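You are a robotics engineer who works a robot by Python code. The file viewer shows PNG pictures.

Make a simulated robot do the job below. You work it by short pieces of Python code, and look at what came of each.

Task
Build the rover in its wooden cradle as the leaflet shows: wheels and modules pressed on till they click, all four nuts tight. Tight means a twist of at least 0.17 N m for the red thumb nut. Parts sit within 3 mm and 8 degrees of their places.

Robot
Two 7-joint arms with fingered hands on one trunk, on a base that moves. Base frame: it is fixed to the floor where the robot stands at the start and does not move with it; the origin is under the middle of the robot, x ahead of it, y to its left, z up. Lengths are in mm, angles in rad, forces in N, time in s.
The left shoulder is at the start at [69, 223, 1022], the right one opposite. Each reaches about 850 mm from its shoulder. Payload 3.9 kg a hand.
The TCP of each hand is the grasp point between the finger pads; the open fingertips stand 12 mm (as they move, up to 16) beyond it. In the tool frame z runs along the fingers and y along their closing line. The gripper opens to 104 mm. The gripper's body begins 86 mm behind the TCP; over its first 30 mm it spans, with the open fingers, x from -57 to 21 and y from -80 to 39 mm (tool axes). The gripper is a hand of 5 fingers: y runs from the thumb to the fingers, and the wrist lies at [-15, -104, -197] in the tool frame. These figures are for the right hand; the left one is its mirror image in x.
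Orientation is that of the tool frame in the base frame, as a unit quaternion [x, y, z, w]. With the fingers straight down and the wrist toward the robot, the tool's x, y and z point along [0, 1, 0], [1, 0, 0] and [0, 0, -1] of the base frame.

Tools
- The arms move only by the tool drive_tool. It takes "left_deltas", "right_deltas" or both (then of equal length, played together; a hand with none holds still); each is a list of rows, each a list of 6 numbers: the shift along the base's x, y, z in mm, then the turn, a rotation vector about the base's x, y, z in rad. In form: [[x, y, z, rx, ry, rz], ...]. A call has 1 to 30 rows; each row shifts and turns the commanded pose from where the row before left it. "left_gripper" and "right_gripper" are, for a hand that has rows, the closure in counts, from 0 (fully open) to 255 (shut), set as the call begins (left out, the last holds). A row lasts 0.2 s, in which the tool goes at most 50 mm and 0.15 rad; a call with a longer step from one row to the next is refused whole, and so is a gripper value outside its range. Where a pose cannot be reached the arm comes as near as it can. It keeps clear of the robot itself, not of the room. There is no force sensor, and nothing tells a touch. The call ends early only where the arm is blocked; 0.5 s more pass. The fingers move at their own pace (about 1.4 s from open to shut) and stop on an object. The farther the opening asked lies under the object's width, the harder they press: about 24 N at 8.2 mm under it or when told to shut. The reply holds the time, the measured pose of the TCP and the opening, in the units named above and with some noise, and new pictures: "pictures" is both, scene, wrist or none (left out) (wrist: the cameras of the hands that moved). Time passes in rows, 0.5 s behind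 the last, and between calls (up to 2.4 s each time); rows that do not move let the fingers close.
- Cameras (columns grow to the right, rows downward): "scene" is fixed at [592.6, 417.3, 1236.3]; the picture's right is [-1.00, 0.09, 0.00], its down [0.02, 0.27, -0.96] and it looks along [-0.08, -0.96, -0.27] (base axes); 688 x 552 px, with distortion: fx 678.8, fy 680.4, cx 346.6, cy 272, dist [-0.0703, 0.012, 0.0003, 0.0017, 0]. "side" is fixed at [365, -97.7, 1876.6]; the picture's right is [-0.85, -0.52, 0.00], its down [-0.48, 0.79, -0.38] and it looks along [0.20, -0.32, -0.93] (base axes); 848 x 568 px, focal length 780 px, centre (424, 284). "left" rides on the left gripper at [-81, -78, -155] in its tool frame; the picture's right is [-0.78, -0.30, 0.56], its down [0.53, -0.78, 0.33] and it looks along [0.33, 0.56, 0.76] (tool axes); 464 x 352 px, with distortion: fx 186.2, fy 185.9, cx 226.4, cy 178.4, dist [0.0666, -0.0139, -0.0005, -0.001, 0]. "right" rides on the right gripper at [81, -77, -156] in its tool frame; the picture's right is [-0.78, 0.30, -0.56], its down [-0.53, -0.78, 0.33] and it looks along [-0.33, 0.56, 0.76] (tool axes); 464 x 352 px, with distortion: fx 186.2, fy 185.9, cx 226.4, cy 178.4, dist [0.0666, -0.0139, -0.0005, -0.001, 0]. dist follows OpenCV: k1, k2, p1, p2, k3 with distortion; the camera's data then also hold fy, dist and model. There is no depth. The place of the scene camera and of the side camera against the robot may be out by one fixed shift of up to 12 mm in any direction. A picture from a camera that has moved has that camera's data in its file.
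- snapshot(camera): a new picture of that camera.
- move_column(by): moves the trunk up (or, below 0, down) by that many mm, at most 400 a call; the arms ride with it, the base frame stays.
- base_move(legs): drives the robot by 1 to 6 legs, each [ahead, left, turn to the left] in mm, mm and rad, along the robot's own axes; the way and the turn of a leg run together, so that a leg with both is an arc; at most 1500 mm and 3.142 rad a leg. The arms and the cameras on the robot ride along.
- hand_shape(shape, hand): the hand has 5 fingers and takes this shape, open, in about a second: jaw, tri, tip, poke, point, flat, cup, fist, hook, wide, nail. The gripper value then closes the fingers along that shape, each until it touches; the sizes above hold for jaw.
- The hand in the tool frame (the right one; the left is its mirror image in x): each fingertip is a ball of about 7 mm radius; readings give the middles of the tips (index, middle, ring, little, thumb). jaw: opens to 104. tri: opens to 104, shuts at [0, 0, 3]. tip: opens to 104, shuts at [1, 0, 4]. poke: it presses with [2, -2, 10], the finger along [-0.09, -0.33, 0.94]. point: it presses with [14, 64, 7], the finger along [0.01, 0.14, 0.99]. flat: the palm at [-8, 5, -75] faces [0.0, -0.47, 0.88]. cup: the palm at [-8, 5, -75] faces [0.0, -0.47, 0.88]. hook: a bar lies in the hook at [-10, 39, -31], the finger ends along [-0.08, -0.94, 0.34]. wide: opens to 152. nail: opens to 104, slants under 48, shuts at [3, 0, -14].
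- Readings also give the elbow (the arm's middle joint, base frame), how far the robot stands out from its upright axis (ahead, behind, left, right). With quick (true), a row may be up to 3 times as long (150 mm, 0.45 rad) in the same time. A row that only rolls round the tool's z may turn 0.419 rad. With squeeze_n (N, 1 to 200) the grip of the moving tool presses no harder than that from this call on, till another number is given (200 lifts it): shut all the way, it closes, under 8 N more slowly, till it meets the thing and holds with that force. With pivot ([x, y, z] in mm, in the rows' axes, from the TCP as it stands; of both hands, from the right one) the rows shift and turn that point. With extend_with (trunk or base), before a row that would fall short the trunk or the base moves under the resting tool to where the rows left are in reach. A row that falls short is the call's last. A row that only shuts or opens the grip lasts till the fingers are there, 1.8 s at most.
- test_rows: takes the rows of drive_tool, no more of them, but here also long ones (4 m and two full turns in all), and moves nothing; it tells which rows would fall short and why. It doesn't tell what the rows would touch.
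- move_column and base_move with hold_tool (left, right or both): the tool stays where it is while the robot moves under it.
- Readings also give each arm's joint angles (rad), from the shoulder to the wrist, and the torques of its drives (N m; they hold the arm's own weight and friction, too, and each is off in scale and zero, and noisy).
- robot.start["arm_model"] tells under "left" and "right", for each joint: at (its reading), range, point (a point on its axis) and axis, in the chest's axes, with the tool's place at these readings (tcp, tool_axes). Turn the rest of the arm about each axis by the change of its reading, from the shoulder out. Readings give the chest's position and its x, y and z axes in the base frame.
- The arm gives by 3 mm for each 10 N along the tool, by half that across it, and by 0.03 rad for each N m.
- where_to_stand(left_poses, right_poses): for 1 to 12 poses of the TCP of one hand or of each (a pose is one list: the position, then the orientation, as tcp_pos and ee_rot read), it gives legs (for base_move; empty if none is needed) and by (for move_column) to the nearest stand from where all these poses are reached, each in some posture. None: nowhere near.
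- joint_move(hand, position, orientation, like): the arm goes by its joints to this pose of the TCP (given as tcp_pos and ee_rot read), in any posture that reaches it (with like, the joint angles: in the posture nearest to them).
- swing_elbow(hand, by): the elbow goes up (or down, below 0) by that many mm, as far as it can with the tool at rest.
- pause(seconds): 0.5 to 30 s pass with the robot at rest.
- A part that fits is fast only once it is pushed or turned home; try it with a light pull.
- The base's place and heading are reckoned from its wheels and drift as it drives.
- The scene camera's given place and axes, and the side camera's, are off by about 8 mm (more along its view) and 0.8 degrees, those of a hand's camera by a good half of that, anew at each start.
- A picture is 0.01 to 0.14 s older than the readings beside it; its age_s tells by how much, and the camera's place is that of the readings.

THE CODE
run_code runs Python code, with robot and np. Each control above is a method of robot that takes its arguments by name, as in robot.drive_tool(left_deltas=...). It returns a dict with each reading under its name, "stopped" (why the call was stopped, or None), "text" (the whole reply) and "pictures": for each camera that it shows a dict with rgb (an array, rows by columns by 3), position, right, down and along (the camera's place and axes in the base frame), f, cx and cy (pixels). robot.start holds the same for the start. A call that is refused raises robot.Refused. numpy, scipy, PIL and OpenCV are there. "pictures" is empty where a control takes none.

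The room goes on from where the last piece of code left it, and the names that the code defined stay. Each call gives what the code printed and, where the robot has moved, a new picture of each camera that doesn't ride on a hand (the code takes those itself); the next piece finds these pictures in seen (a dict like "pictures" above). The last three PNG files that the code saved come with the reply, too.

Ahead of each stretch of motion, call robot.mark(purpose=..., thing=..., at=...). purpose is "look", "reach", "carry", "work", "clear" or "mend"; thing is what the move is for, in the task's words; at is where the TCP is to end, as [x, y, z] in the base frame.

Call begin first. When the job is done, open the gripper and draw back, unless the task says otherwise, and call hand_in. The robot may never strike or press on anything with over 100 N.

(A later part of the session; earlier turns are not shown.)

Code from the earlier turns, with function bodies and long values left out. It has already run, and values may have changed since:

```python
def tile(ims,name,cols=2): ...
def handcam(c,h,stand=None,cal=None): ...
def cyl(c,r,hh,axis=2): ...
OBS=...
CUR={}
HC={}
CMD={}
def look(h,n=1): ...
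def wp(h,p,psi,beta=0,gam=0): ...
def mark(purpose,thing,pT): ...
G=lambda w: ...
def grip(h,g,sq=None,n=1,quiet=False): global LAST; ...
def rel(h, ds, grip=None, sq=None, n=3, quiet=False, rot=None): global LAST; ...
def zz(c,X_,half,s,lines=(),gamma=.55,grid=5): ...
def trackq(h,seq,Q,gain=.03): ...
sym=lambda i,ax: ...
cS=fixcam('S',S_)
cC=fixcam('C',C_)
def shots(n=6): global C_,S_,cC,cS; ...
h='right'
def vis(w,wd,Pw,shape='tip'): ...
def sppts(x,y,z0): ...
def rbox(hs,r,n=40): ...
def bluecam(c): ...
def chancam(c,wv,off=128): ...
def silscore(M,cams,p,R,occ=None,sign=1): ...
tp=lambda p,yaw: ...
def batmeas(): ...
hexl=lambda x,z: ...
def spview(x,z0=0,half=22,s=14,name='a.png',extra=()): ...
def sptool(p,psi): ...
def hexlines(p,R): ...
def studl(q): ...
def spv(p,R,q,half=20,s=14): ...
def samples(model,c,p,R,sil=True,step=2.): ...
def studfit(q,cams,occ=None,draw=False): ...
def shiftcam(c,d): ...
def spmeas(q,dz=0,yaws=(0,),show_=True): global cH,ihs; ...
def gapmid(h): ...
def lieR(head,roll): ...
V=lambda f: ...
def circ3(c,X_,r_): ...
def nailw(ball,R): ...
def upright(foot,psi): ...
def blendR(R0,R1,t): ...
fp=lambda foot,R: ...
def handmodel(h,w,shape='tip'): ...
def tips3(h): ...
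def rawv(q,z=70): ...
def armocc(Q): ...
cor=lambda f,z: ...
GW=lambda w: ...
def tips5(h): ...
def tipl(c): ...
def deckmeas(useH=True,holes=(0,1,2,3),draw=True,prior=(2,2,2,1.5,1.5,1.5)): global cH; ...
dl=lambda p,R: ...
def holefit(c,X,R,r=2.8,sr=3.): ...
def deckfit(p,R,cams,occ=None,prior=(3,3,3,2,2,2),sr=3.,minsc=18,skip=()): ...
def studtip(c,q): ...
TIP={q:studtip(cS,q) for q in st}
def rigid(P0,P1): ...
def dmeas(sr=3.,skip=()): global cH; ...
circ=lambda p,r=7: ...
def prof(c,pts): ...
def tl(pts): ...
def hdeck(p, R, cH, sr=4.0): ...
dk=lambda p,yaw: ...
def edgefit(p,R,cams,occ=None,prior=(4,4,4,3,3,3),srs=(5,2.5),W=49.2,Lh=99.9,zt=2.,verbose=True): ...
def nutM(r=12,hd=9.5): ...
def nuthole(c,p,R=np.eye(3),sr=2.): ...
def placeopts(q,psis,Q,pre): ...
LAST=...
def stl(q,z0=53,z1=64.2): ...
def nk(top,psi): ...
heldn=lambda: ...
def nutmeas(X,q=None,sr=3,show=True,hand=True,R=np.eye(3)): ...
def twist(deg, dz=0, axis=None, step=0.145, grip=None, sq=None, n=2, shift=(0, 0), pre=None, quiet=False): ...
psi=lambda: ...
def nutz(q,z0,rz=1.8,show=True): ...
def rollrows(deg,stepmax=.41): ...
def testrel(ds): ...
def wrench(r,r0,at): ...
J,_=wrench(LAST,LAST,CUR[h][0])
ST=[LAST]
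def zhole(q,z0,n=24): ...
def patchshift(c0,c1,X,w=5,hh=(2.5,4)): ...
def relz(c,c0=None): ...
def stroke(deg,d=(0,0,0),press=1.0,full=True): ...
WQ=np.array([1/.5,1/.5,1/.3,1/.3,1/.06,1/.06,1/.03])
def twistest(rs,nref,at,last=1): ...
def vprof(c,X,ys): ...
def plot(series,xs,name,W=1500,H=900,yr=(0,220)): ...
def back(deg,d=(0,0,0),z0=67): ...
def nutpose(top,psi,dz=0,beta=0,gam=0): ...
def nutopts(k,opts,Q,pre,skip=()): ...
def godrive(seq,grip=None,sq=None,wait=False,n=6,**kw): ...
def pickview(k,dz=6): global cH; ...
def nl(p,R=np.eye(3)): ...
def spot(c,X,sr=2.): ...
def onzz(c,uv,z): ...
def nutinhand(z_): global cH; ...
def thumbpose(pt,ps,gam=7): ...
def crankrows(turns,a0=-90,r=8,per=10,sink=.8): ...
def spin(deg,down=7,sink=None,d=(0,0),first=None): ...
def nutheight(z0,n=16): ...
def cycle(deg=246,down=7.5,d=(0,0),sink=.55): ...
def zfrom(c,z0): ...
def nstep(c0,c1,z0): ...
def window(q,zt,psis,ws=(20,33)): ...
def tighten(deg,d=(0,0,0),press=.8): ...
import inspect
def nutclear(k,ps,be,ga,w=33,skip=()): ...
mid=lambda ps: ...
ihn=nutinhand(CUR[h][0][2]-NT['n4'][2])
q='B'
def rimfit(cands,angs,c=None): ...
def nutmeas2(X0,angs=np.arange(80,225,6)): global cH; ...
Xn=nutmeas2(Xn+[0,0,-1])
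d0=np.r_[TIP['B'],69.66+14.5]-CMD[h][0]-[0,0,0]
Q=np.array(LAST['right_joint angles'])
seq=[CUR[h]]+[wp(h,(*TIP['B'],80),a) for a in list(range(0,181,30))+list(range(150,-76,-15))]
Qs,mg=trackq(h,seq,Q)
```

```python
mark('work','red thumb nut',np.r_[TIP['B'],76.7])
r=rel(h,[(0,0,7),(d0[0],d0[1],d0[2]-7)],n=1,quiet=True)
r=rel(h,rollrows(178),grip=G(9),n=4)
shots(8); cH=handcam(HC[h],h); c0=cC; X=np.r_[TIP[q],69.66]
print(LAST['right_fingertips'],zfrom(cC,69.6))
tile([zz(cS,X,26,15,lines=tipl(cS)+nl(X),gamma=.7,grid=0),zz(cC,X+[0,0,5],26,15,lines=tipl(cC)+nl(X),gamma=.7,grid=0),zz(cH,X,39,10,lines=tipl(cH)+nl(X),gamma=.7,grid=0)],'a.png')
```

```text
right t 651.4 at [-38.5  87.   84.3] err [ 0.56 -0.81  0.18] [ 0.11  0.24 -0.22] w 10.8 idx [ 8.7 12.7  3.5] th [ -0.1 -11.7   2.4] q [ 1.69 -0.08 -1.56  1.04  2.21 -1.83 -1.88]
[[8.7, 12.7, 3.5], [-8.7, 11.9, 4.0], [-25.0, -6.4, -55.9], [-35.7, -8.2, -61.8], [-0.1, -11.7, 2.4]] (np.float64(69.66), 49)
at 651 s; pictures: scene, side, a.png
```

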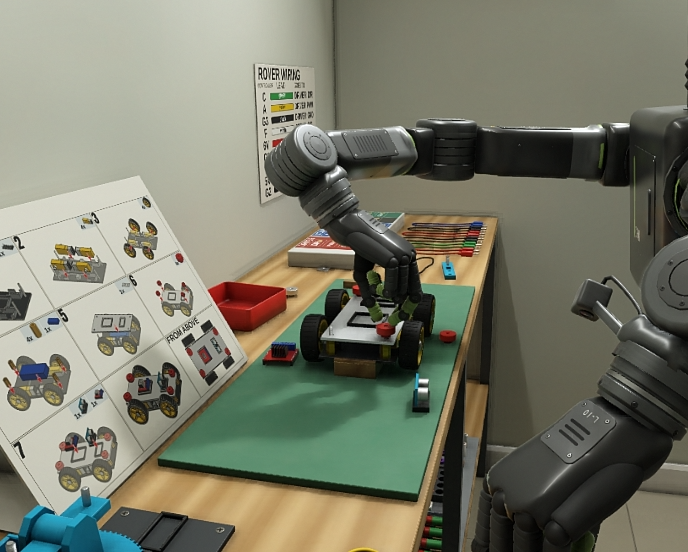

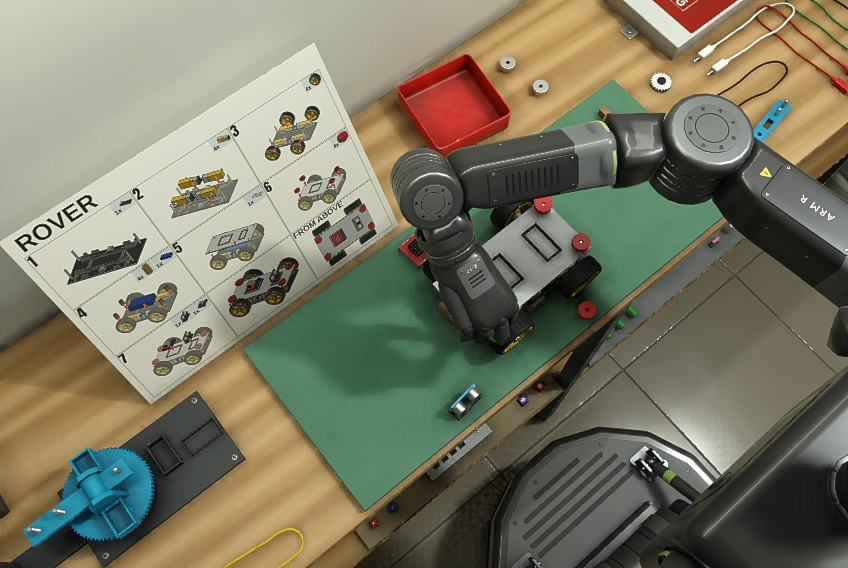

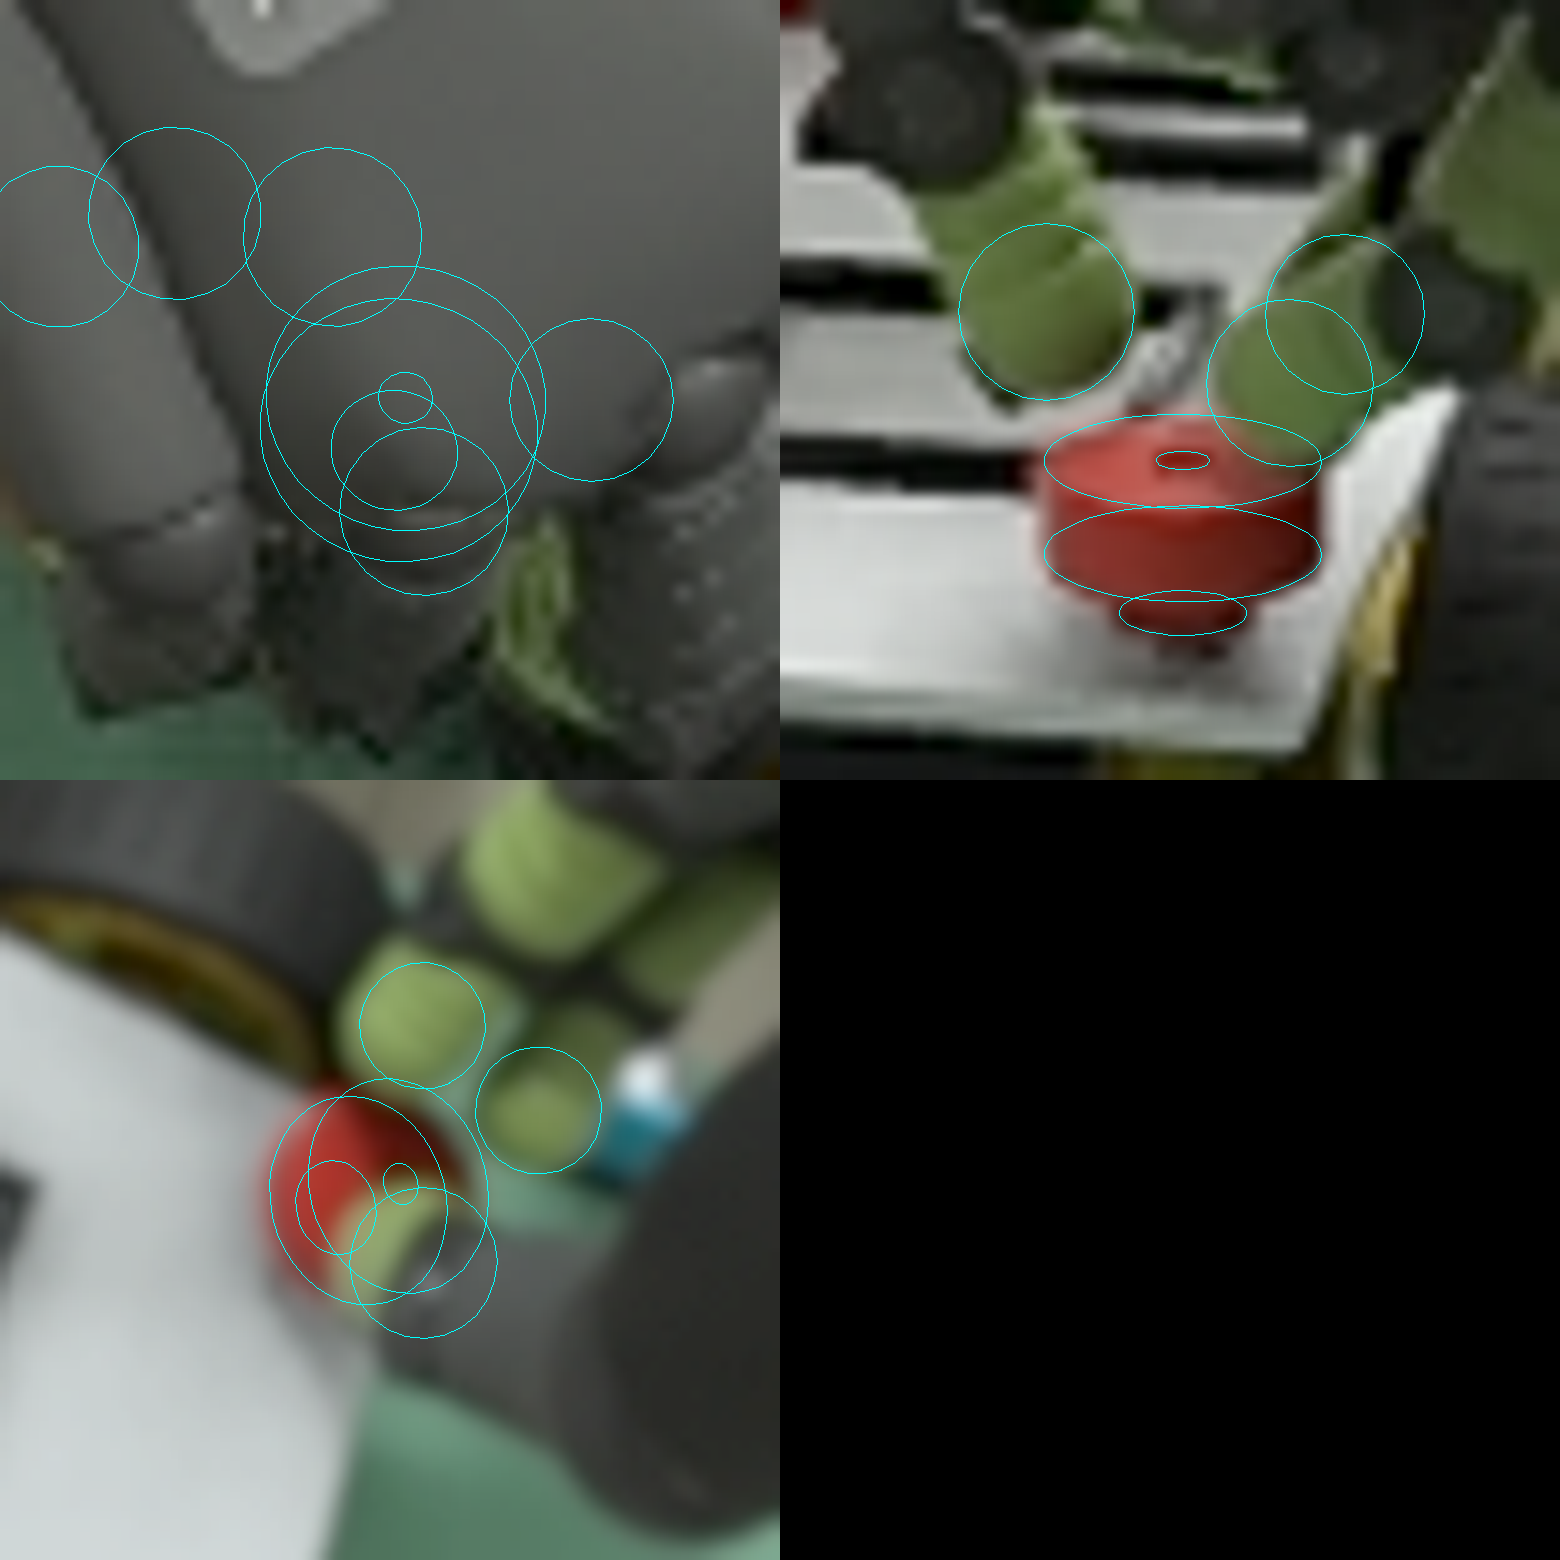

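```python
cycle(240,sink=.1); shots(8); print('z',zfrom(cC,69.2),'step',nstep(c0,cC,69.4)); c1=cC
cycle(240,sink=.53); shots(8); print('z',zfrom(cC,68.7),'step',nstep(c1,cC,68.9)); c2=cC
X=np.r_[TIP[q],69.66]
tile([zz(c,X-[0,0,6],17,23,lines=nl(X),gamma=.6,grid=0) for c in (c0,c1,c2)],'a.png')
```

```text
right t 657.4 at [-39.1  86.6  85.2] err [-0.03 -1.24  1.11] [ 0.13  0.24 -0.42] w 10.5 idx [ 8.7 12.7  3.5] th [  0.4 -12.4   3.1] q [ 1.68 -0.08 -1.55  1.04  2.2  -1.83 -1.88]
z (np.float64(68.98), 63) step -0.487
right t 663.5 at [-38.1  88.5  84.9] err [0.96 0.74 1.38] [ 0.2   0.27 -0.03] w 10.4 idx [ 8.7 12.7  3.5] th [  0.4 -12.4   3.1] q [ 1.68 -0.08 -1.53  1.03  2.19 -1.84 -1.88]
z (np.float64(68.66), 69) step -0.286
at 664 s; pictures: scene, side, a.png
```

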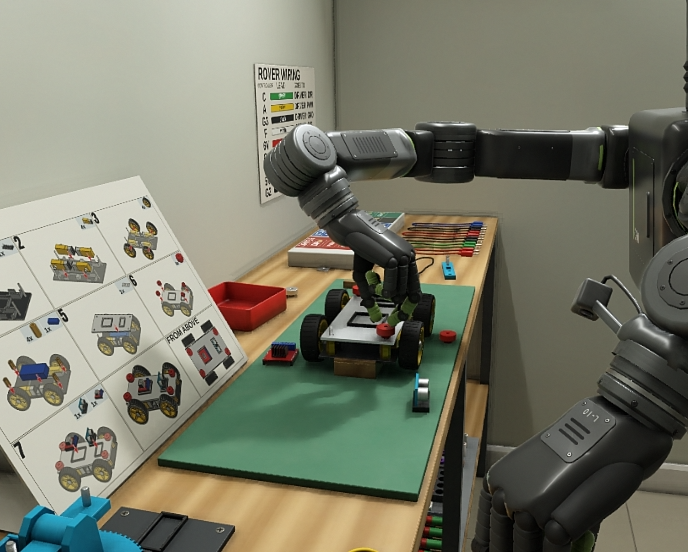

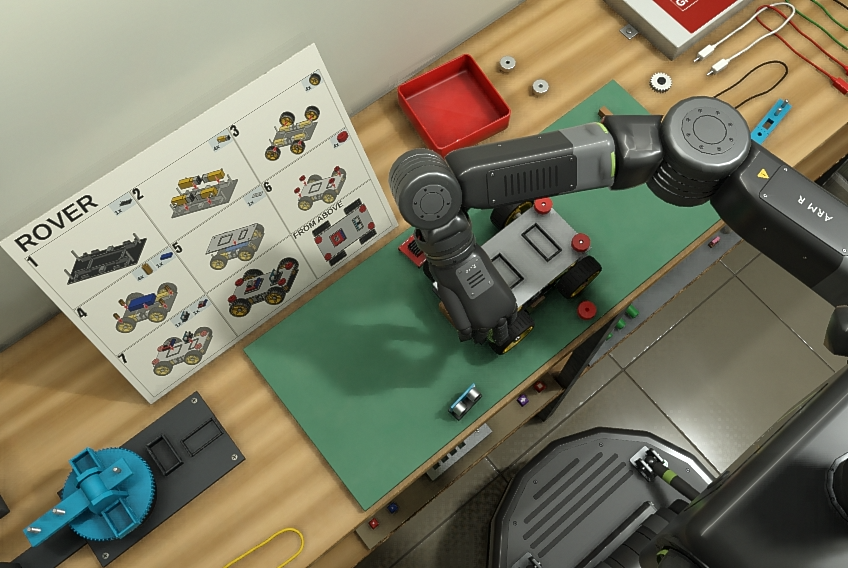

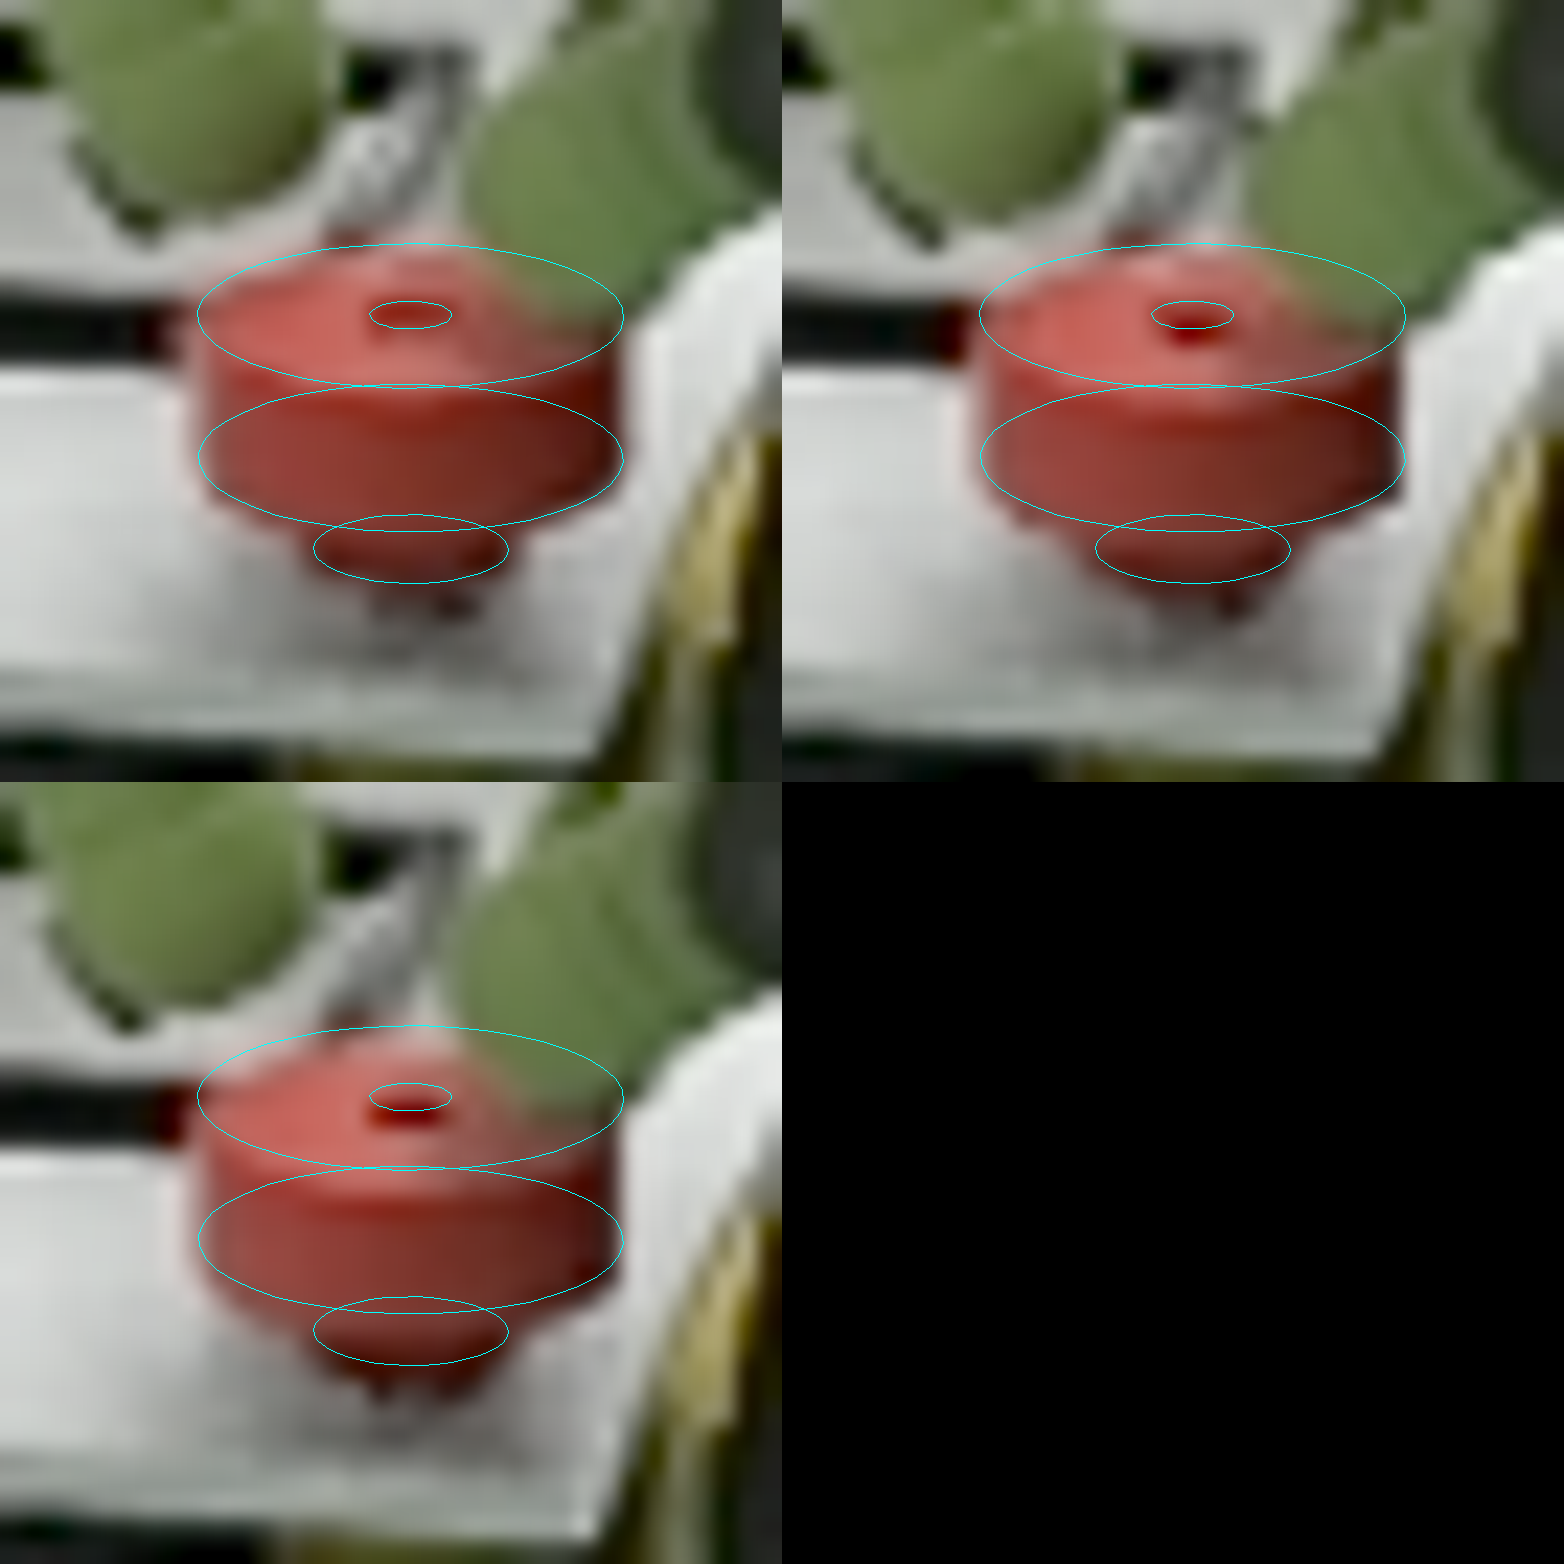

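```python
cs=[c2]; z=68.66
for i,sk in enumerate((1.1,.53,.53)):
    cycle(240,sink=sk); shots(8); z-=.53; print('z',zfrom(cC,z),'step',nstep(cs[-1],cC,z+.25)); cs.append(cC)
X=np.r_[TIP[q],66.2]
tile([zz(c,X-[0,0,6],17,23,lines=nl(X),gamma=.6,grid=0) for c in cs],'a.png')
```

```text
right t 669.7 at [-40.1  88.1  83.3] err [-1.01  0.33  0.88] [ 0.21  0.42 -0.2 ] w 10.4 idx [ 8.7 12.7  3.5] th [  0.4 -12.4   3.1] q [ 1.68 -0.08 -1.54  1.04  2.2  -1.84 -1.88]
z (np.float64(68.35), 58) step -0.408
right t 675.7 at [-38.7  89.1  82.5] err [0.41 1.29 0.57] [ 0.18  0.34 -0.02] w 10.2 idx [ 8.7 12.7  3.5] th [  0.4 -12.4   3.1] q [ 1.69 -0.08 -1.56  1.04  2.21 -1.83 -1.88]
z (np.float64(67.56), 67) step -0.69
right t 681.8 at [-38.3  87.8  82.5] err [0.79 0.04 1.1 ] [ 0.45  0.11 -0.19] w 10.4 idx [ 8.7 12.7  3.5] th [  0.4 -12.4   3.1] q [ 1.67 -0.08 -1.54  1.04  2.19 -1.83 -1.88]
z (np.float64(67.24), 68) step -0.254
at 682 s; pictures: scene, side, a.png
```

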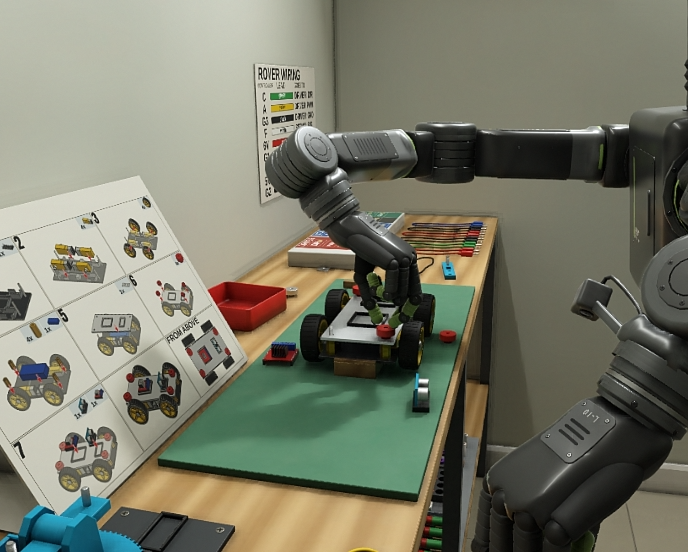

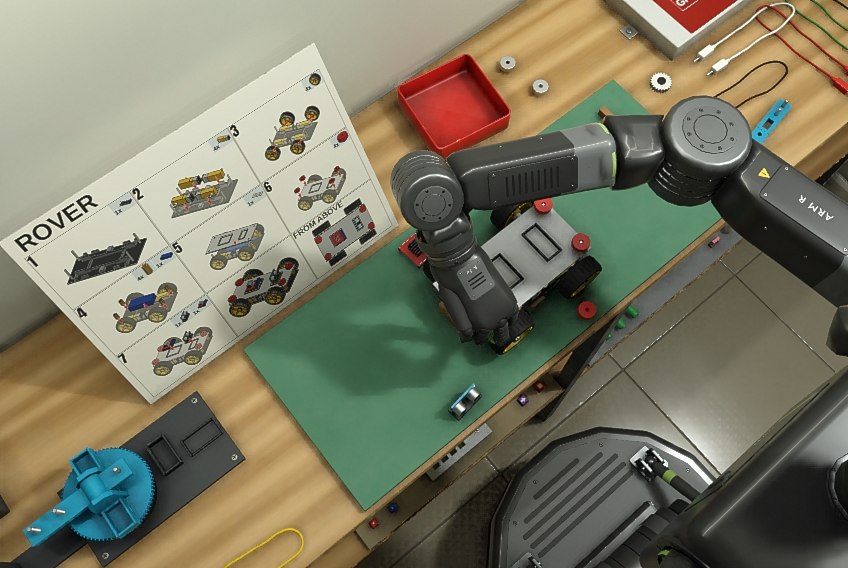

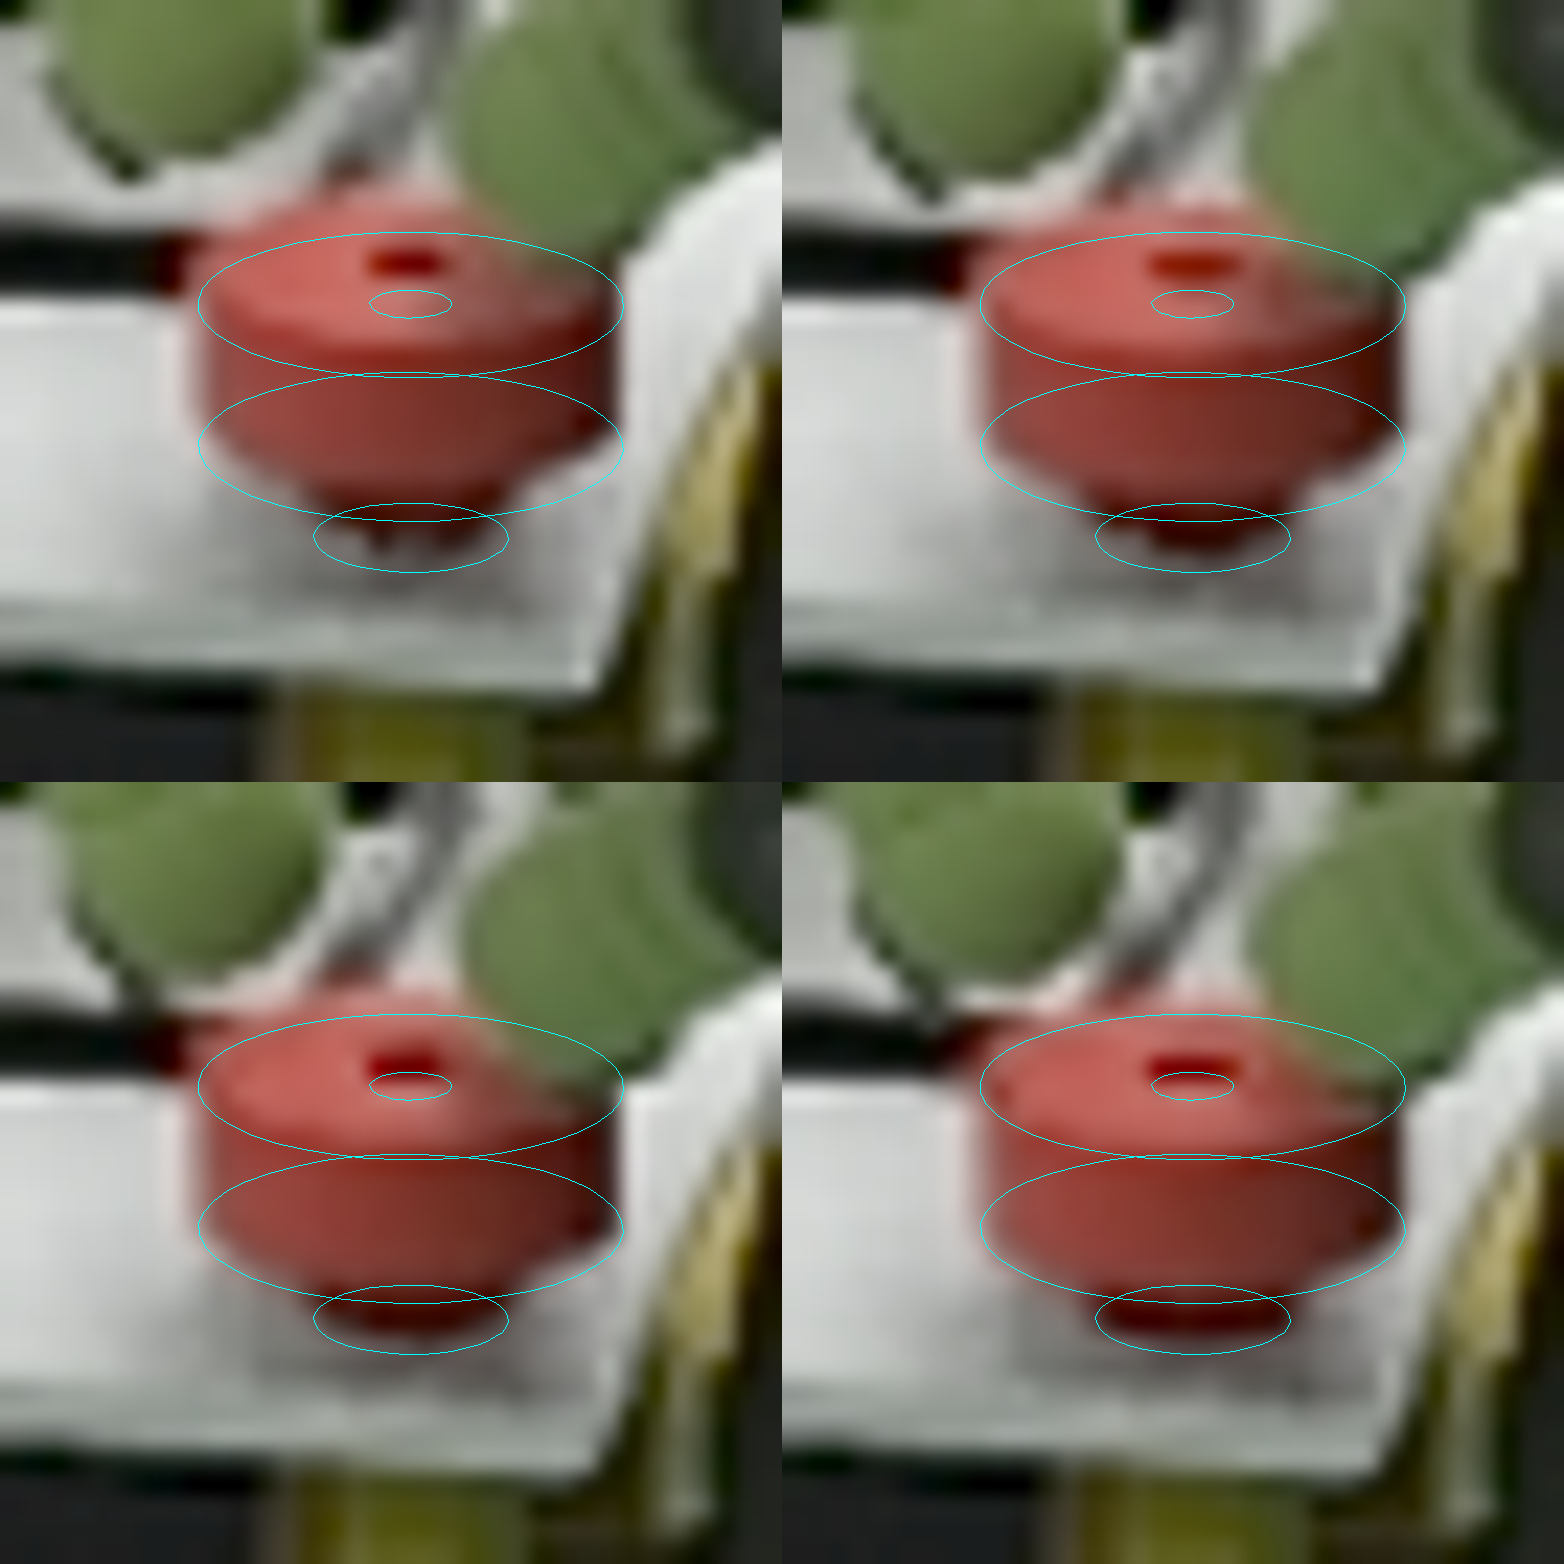

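```python
cycle(240,sink=.5); shots(8); print('z',zfrom(cC,66.7),'step',nstep(cs[-1],cC,67)); cs.append(cC)
window('B',66.5,[150,145,140,130,100,70,65,60,55])
```

```text
right t 688.0 at [-39.8  87.7  82.4] err [-0.7  -0.07  1.53] [ 0.2   0.04 -0.19] w 10.3 idx [ 8.7 12.7  3.5] th [  0.4 -12.4   3.1] q [ 1.68 -0.08 -1.55  1.05  2.19 -1.83 -1.88]
z (np.float64(66.68), 80) step -0.825
[(150, 0.6, 3.0), (145, 1.8, 4.6), (140, 3.0, 6.2), (130, 5.3, 7.8), (100, 9.1, 5.0), (70, 0.8, -1.2), (65, -0.5, -2.8), (60, -1.6, -4.7), (55, -2.7, -6.4)]
at 688 s; pictures: scene, side
```

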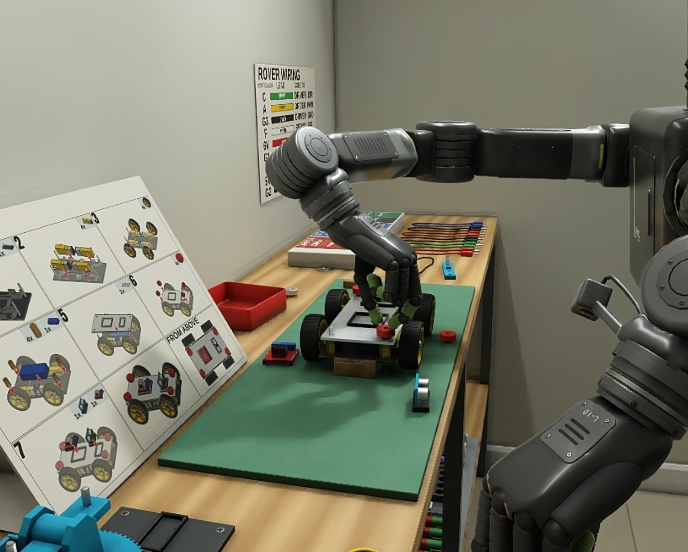

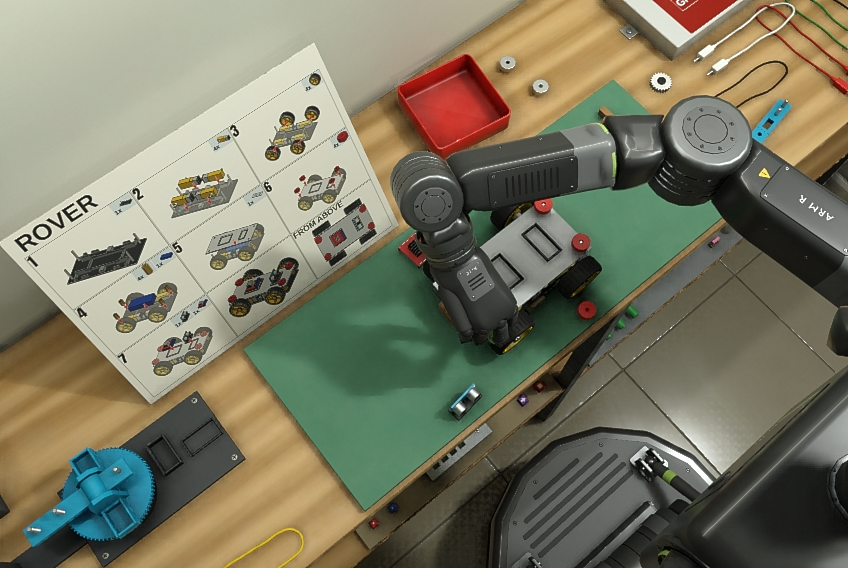

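```python
r=rel(h,[(0,0,-8.0)]+rollrows(-240)+[(0,0,7.5)],n=1)
r=rel(h,rollrows(205),grip=G(33),sq=200,n=4)
shots(8); cH=handcam(HC[h],h); X=np.r_[TIP[q],66.3]; print(psi(),zfrom(cC,66.3))
uv,s=nuthole(cH,X,sr=3); print('hand cam',(onzz(cH,uv,66.3)-X).round(1),s)
tile([zz(cS,X,26,15,lines=tipl(cS)+nl(X),gamma=.7,grid=0),zz(cC,X+[0,0,5],26,15,lines=tipl(cC)+nl(X),gamma=.7,grid=0),zz(cH,X,39,10,lines=tipl(cH)+nl(X),gamma=.7,grid=0)],'a.png')
```

```text
right t 691.4 at [-38.4  89.   80.3] err [ 0.7   1.15 -0.07] [-0.17  0.14 -0.45] w 8.0 idx [ 8.7 12.7  3.5] th [  0.3 -12.3   2.7] q [ 1.83 -0.2  -1.7   1.47  1.5  -2.02  2.71]
right t 694.6 at [-37.   88.3  82. ] err [2.08 0.55 1.64] [ 0.2  -0.13 -0.35] w 31.8 idx [ 9.1 22.7  3.9] th [ -0.4 -25.6   3.7] q [ 1.57  0.13 -1.4   1.32  2.07 -1.52 -1.27]
142.6546635942528 (np.float64(66.05), 82)
hand cam [1.5 0.2 0. ] 34.506480791689526
at 695 s; pictures: scene, side, a.png
```

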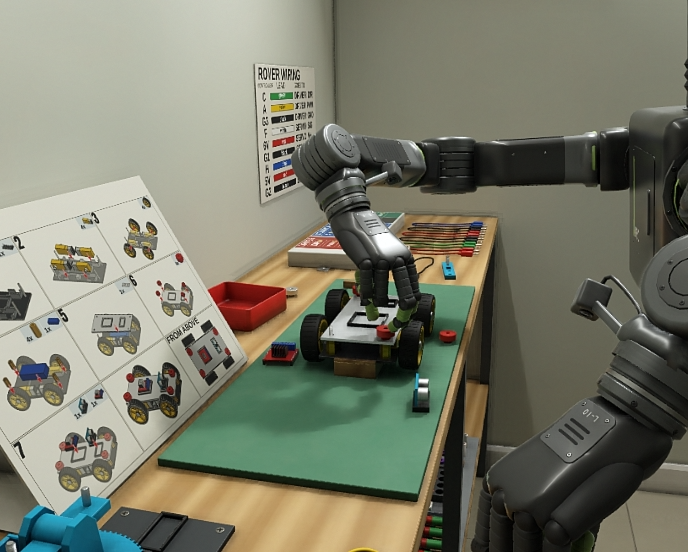

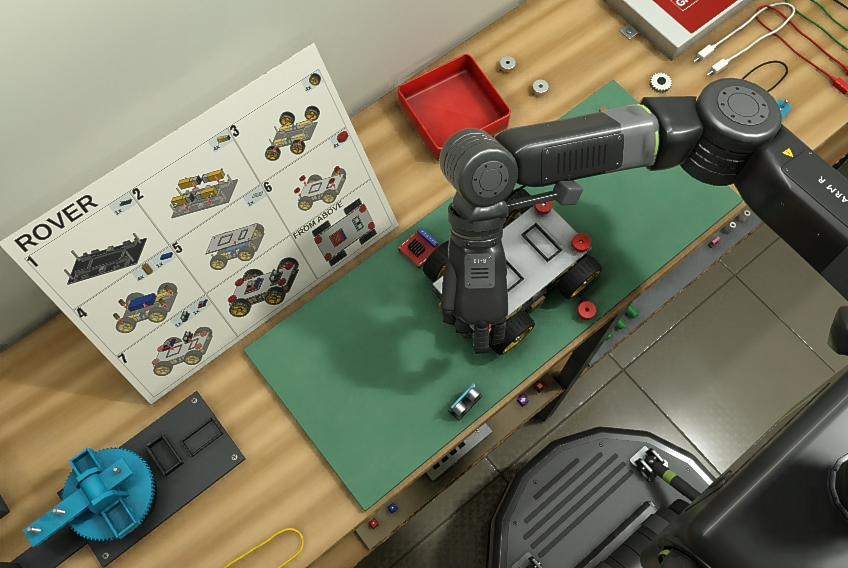

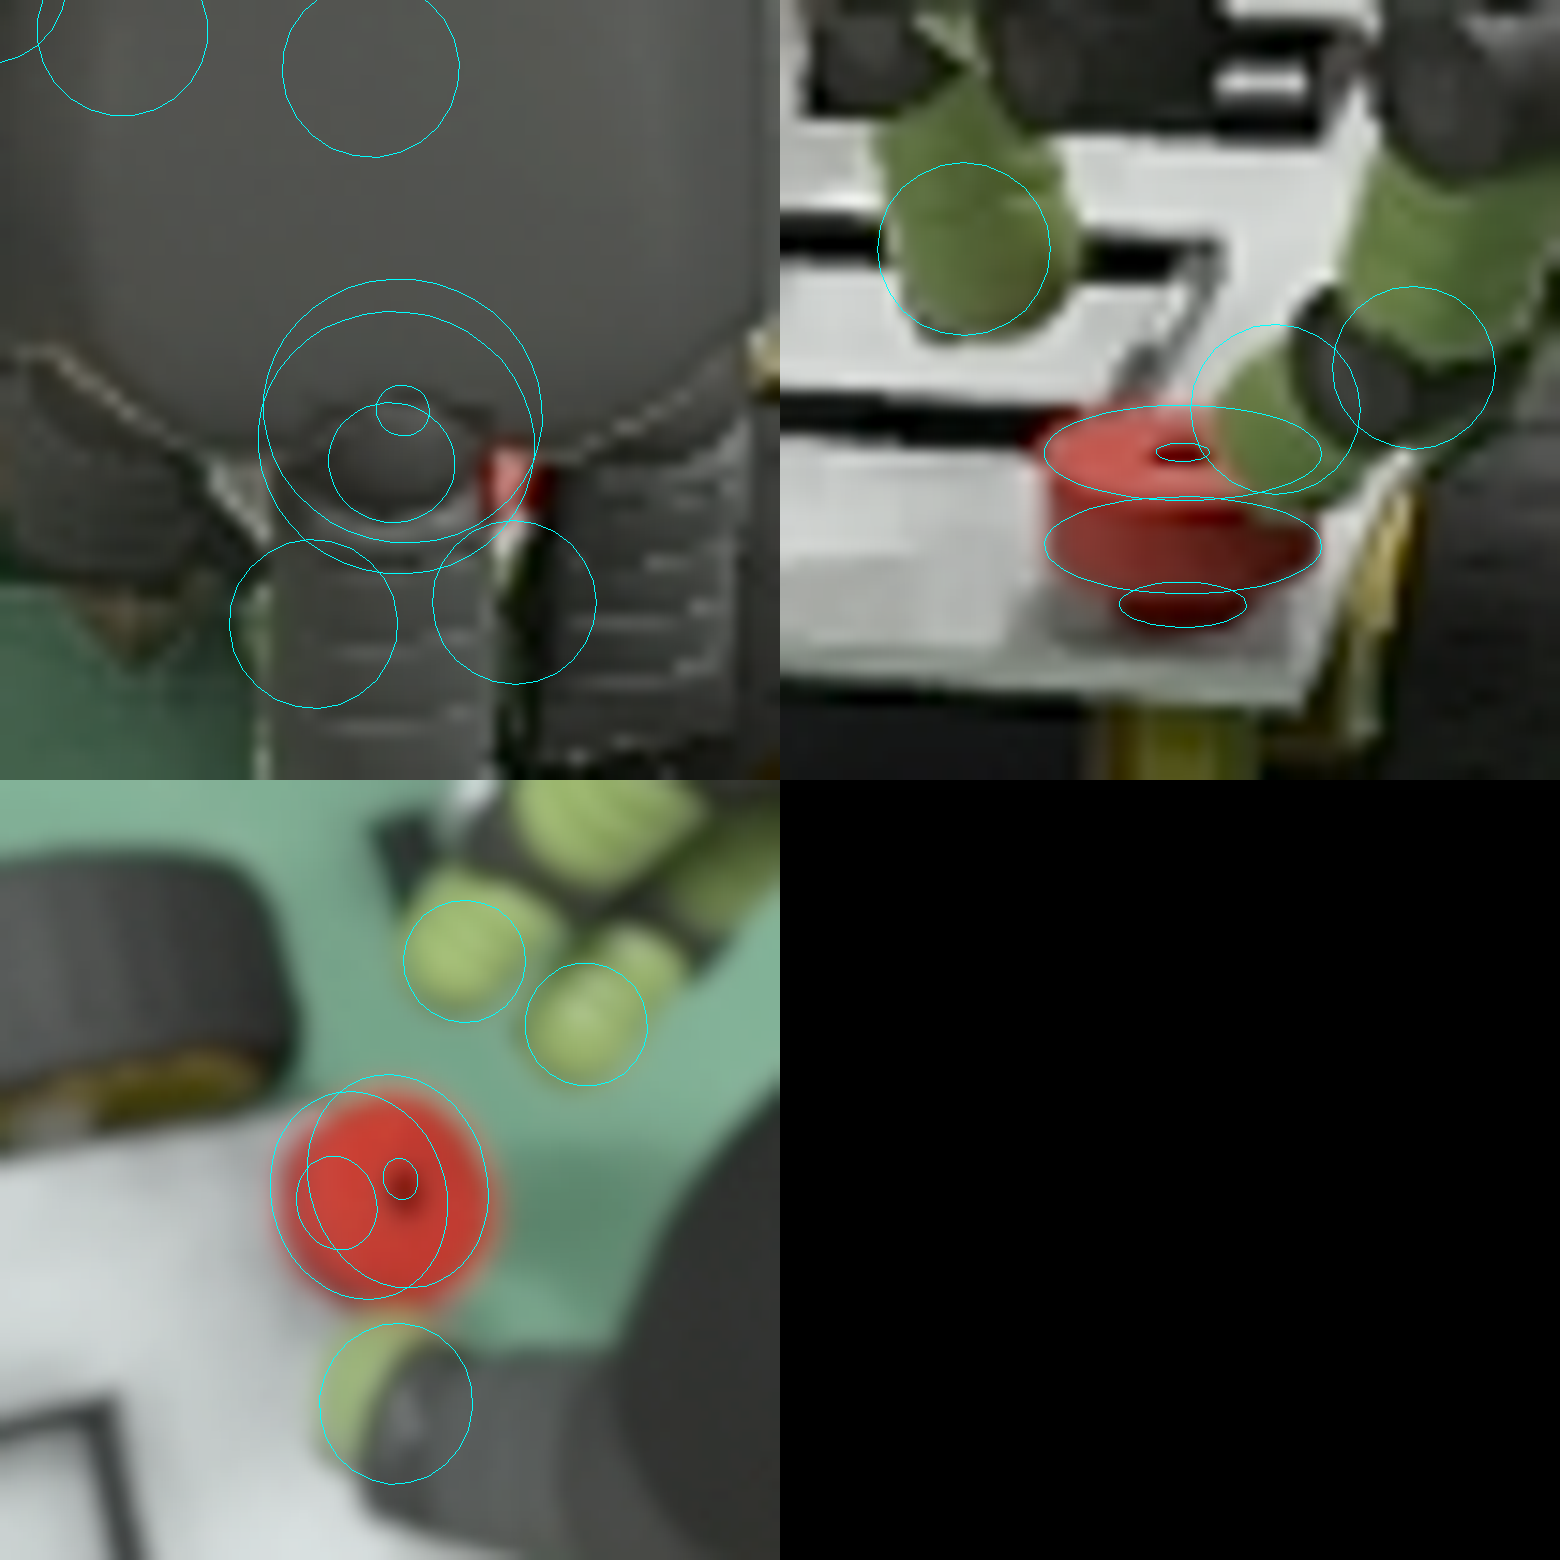

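```python
OBS['nB']=cyl((*TIP['B'],59.3),12.2,7)
r=rel(h,[(0,0,-8),(0,0,-5.8)],n=2)
print(tighten(66))
shots(6); print(zfrom(cC,66.))
```

```text
right t 695.4 at [-37.3  88.4  66.8] err [1.78 0.58 0.19] [ 0.13 -0.15 -0.27] w 31.8 idx [ 9.1 22.7  3.9] th [ -0.4 -25.6   3.7] q [ 1.55  0.13 -1.4   1.32  2.05 -1.51 -1.29]
t 698.5 psi 77.0 [-39.1  88.4  65.8] ez [ 0.02 -0.31  0.04] tips [[9.3, 11.3, 4.2], [-9.4, 15.2, 4.5], [-5.9, -14.7, 1.9]] [-66.  -71.5] tq [13.53, 2.5, 6.11, -0.67, -0.35, 0.05, -0.08] w 16.5 12.8
F [ 0.8 -2.8  0.3] cw twist 0.103
dif 5.9 psi 76.8
(np.float64(0.10318911631706555), np.float64(5.8500000000000005))
(np.float64(66.48), 34)
at 700 s; pictures: scene, side
```

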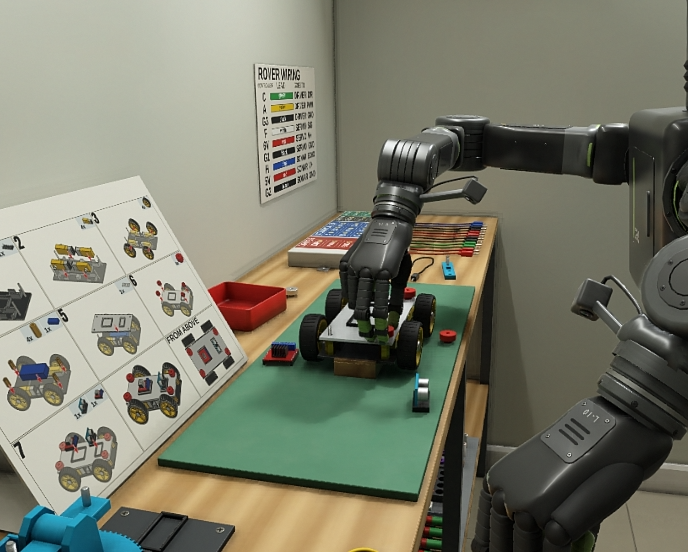

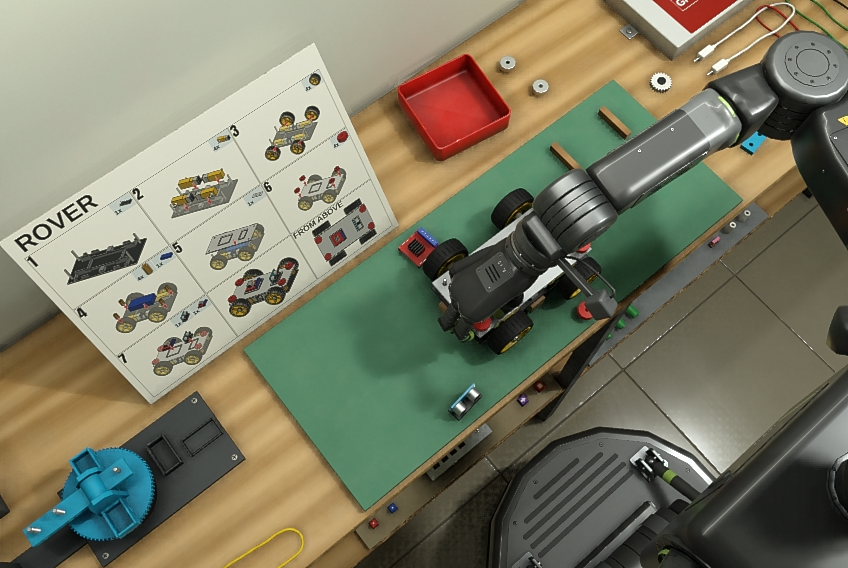

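```python
for r_ in ST[-7:]:
    ft=np.array(r_['right_fingertips']); print(r_['time_s'],ft[[0,1,4]].tolist(),r_['right_joint torques'],r_['right_width'])
print(WQ)
r=rel(h,[(0,0,.8)]+rollrows(64,.41),n=1,quiet=True); print(psi())
print(tighten(66))
```

```text
528.0 [[9.9, 12.1, 3.5], [-8.7, 13.7, 4.2], [-0.5, -15.2, 2.7]] [13.05, -0.75, 6.02, 0.71, 0.43, 0.48, 0.02] 12.8
534.1 [[8.9, 12.8, 4.1], [-10.2, 13.0, 2.4], [-0.9, -16.7, 1.6]] [14.01, 0.88, 6.53, -0.5, 0.09, 0.51, -0.04] 14.8
540.2 [[9.2, 10.4, 2.4], [-10.9, 13.6, 3.1], [-2.1, -16.4, 1.2]] [14.56, 1.33, 6.89, -2.07, -0.22, 0.82, -0.06] 15.1
546.1 [[8.5, 10.1, 3.0], [-9.2, 15.0, 4.2], [-6.3, -14.8, 1.6]] [14.44, 0.13, 7.25, -1.51, 0.12, 1.33, 0.12] 12.3
622.3 [[9.1, 13.2, 2.1], [-9.9, 14.4, 4.2], [-3.2, -13.8, 2.2]] [10.36, 0.35, 5.22, -1.77, -0.95, -0.55, -0.01] 13.9
628.6 [[10.2, 9.9, 3.8], [-13.0, 12.8, 4.2], [-6.5, -14.8, 1.4]] [12.4, 1.29, 5.89, -2.77, -1.26, -0.83, 0.04] 10.8
698.5 [[9.3, 11.3, 4.2], [-9.4, 15.2, 4.5], [-5.9, -14.7, 1.9]] [13.53, 2.5, 6.11, -0.67, -0.35, 0.05, -0.08] 12.8
[ 2.    2.    3.33  3.33 16.67 16.67 33.33]
140.71643879242086
t 704.9 psi 75.3 [-38.9  88.3  66.9] ez [ 0.25 -0.16  0.33] tips [[11.8, 9.0, 2.5], [-10.5, 15.0, 3.3], [-6.7, -14.2, 1.1]] [-65.8 -70.8] tq [12.84, 2.09, 6.11, -1.44, -0.43, 0.12, 0.0] w 13.5 12.3
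F [ 1.5 -1.8 -0.5] cw twist 0.212
dif 7.4 psi 75.0
(np.float64(0.21220917677655055), np.float64(7.3500000000000005))
at 706 s; pictures: scene, side
```

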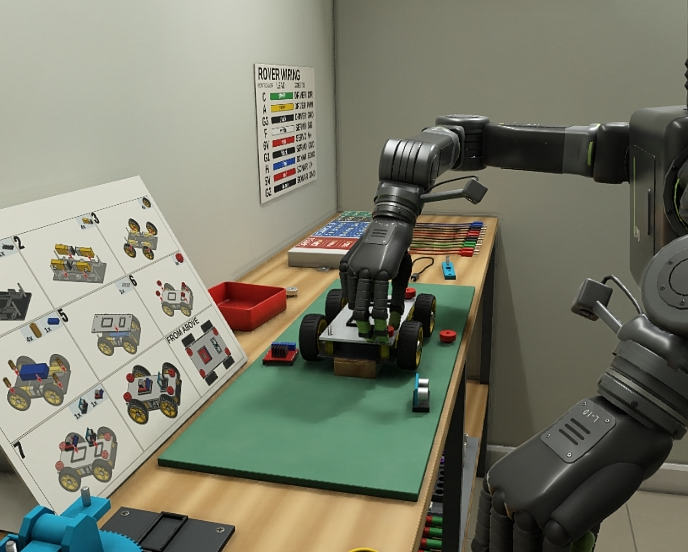

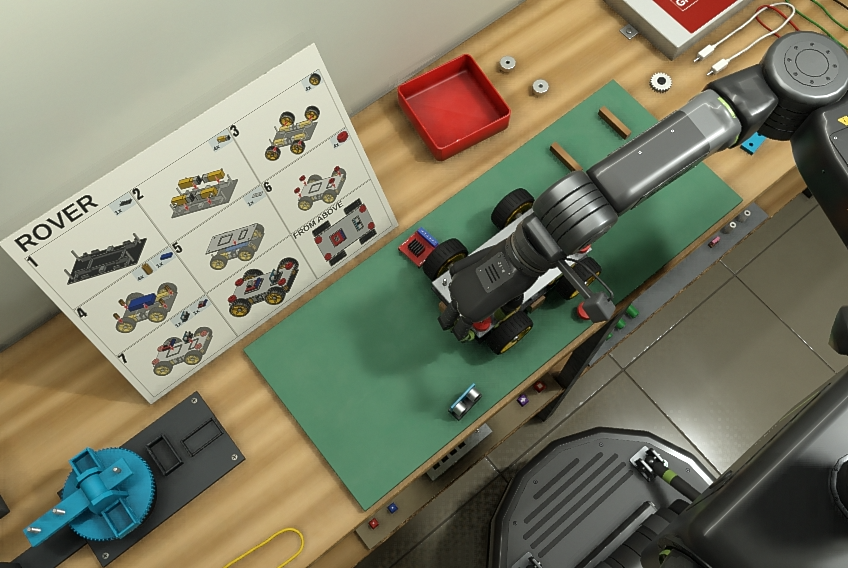

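```python
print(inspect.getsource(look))
rs=[robot.snapshot(camera='right') for i in range(12)]
print([k for k in rs[0] if 'right' in k or k=='time_s'])
T_=np.array([r_['right_joint torques'] for r_ in rs]) if 'right_joint torques' in rs[0] else None
print(T_, [r_['time_s'] for r_ in rs])
J,_=wrench(LAST,LAST,np.r_[TIP[q],62]); print(J.round(3))
print(ST[-1]['right_joint torques'],LAST['right_joint torques'])
```

```text
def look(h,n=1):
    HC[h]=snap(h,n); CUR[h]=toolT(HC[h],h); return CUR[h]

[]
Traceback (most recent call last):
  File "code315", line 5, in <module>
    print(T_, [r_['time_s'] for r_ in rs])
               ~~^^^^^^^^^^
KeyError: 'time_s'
at 706 s; pictures: none, as the robot has not moved
```

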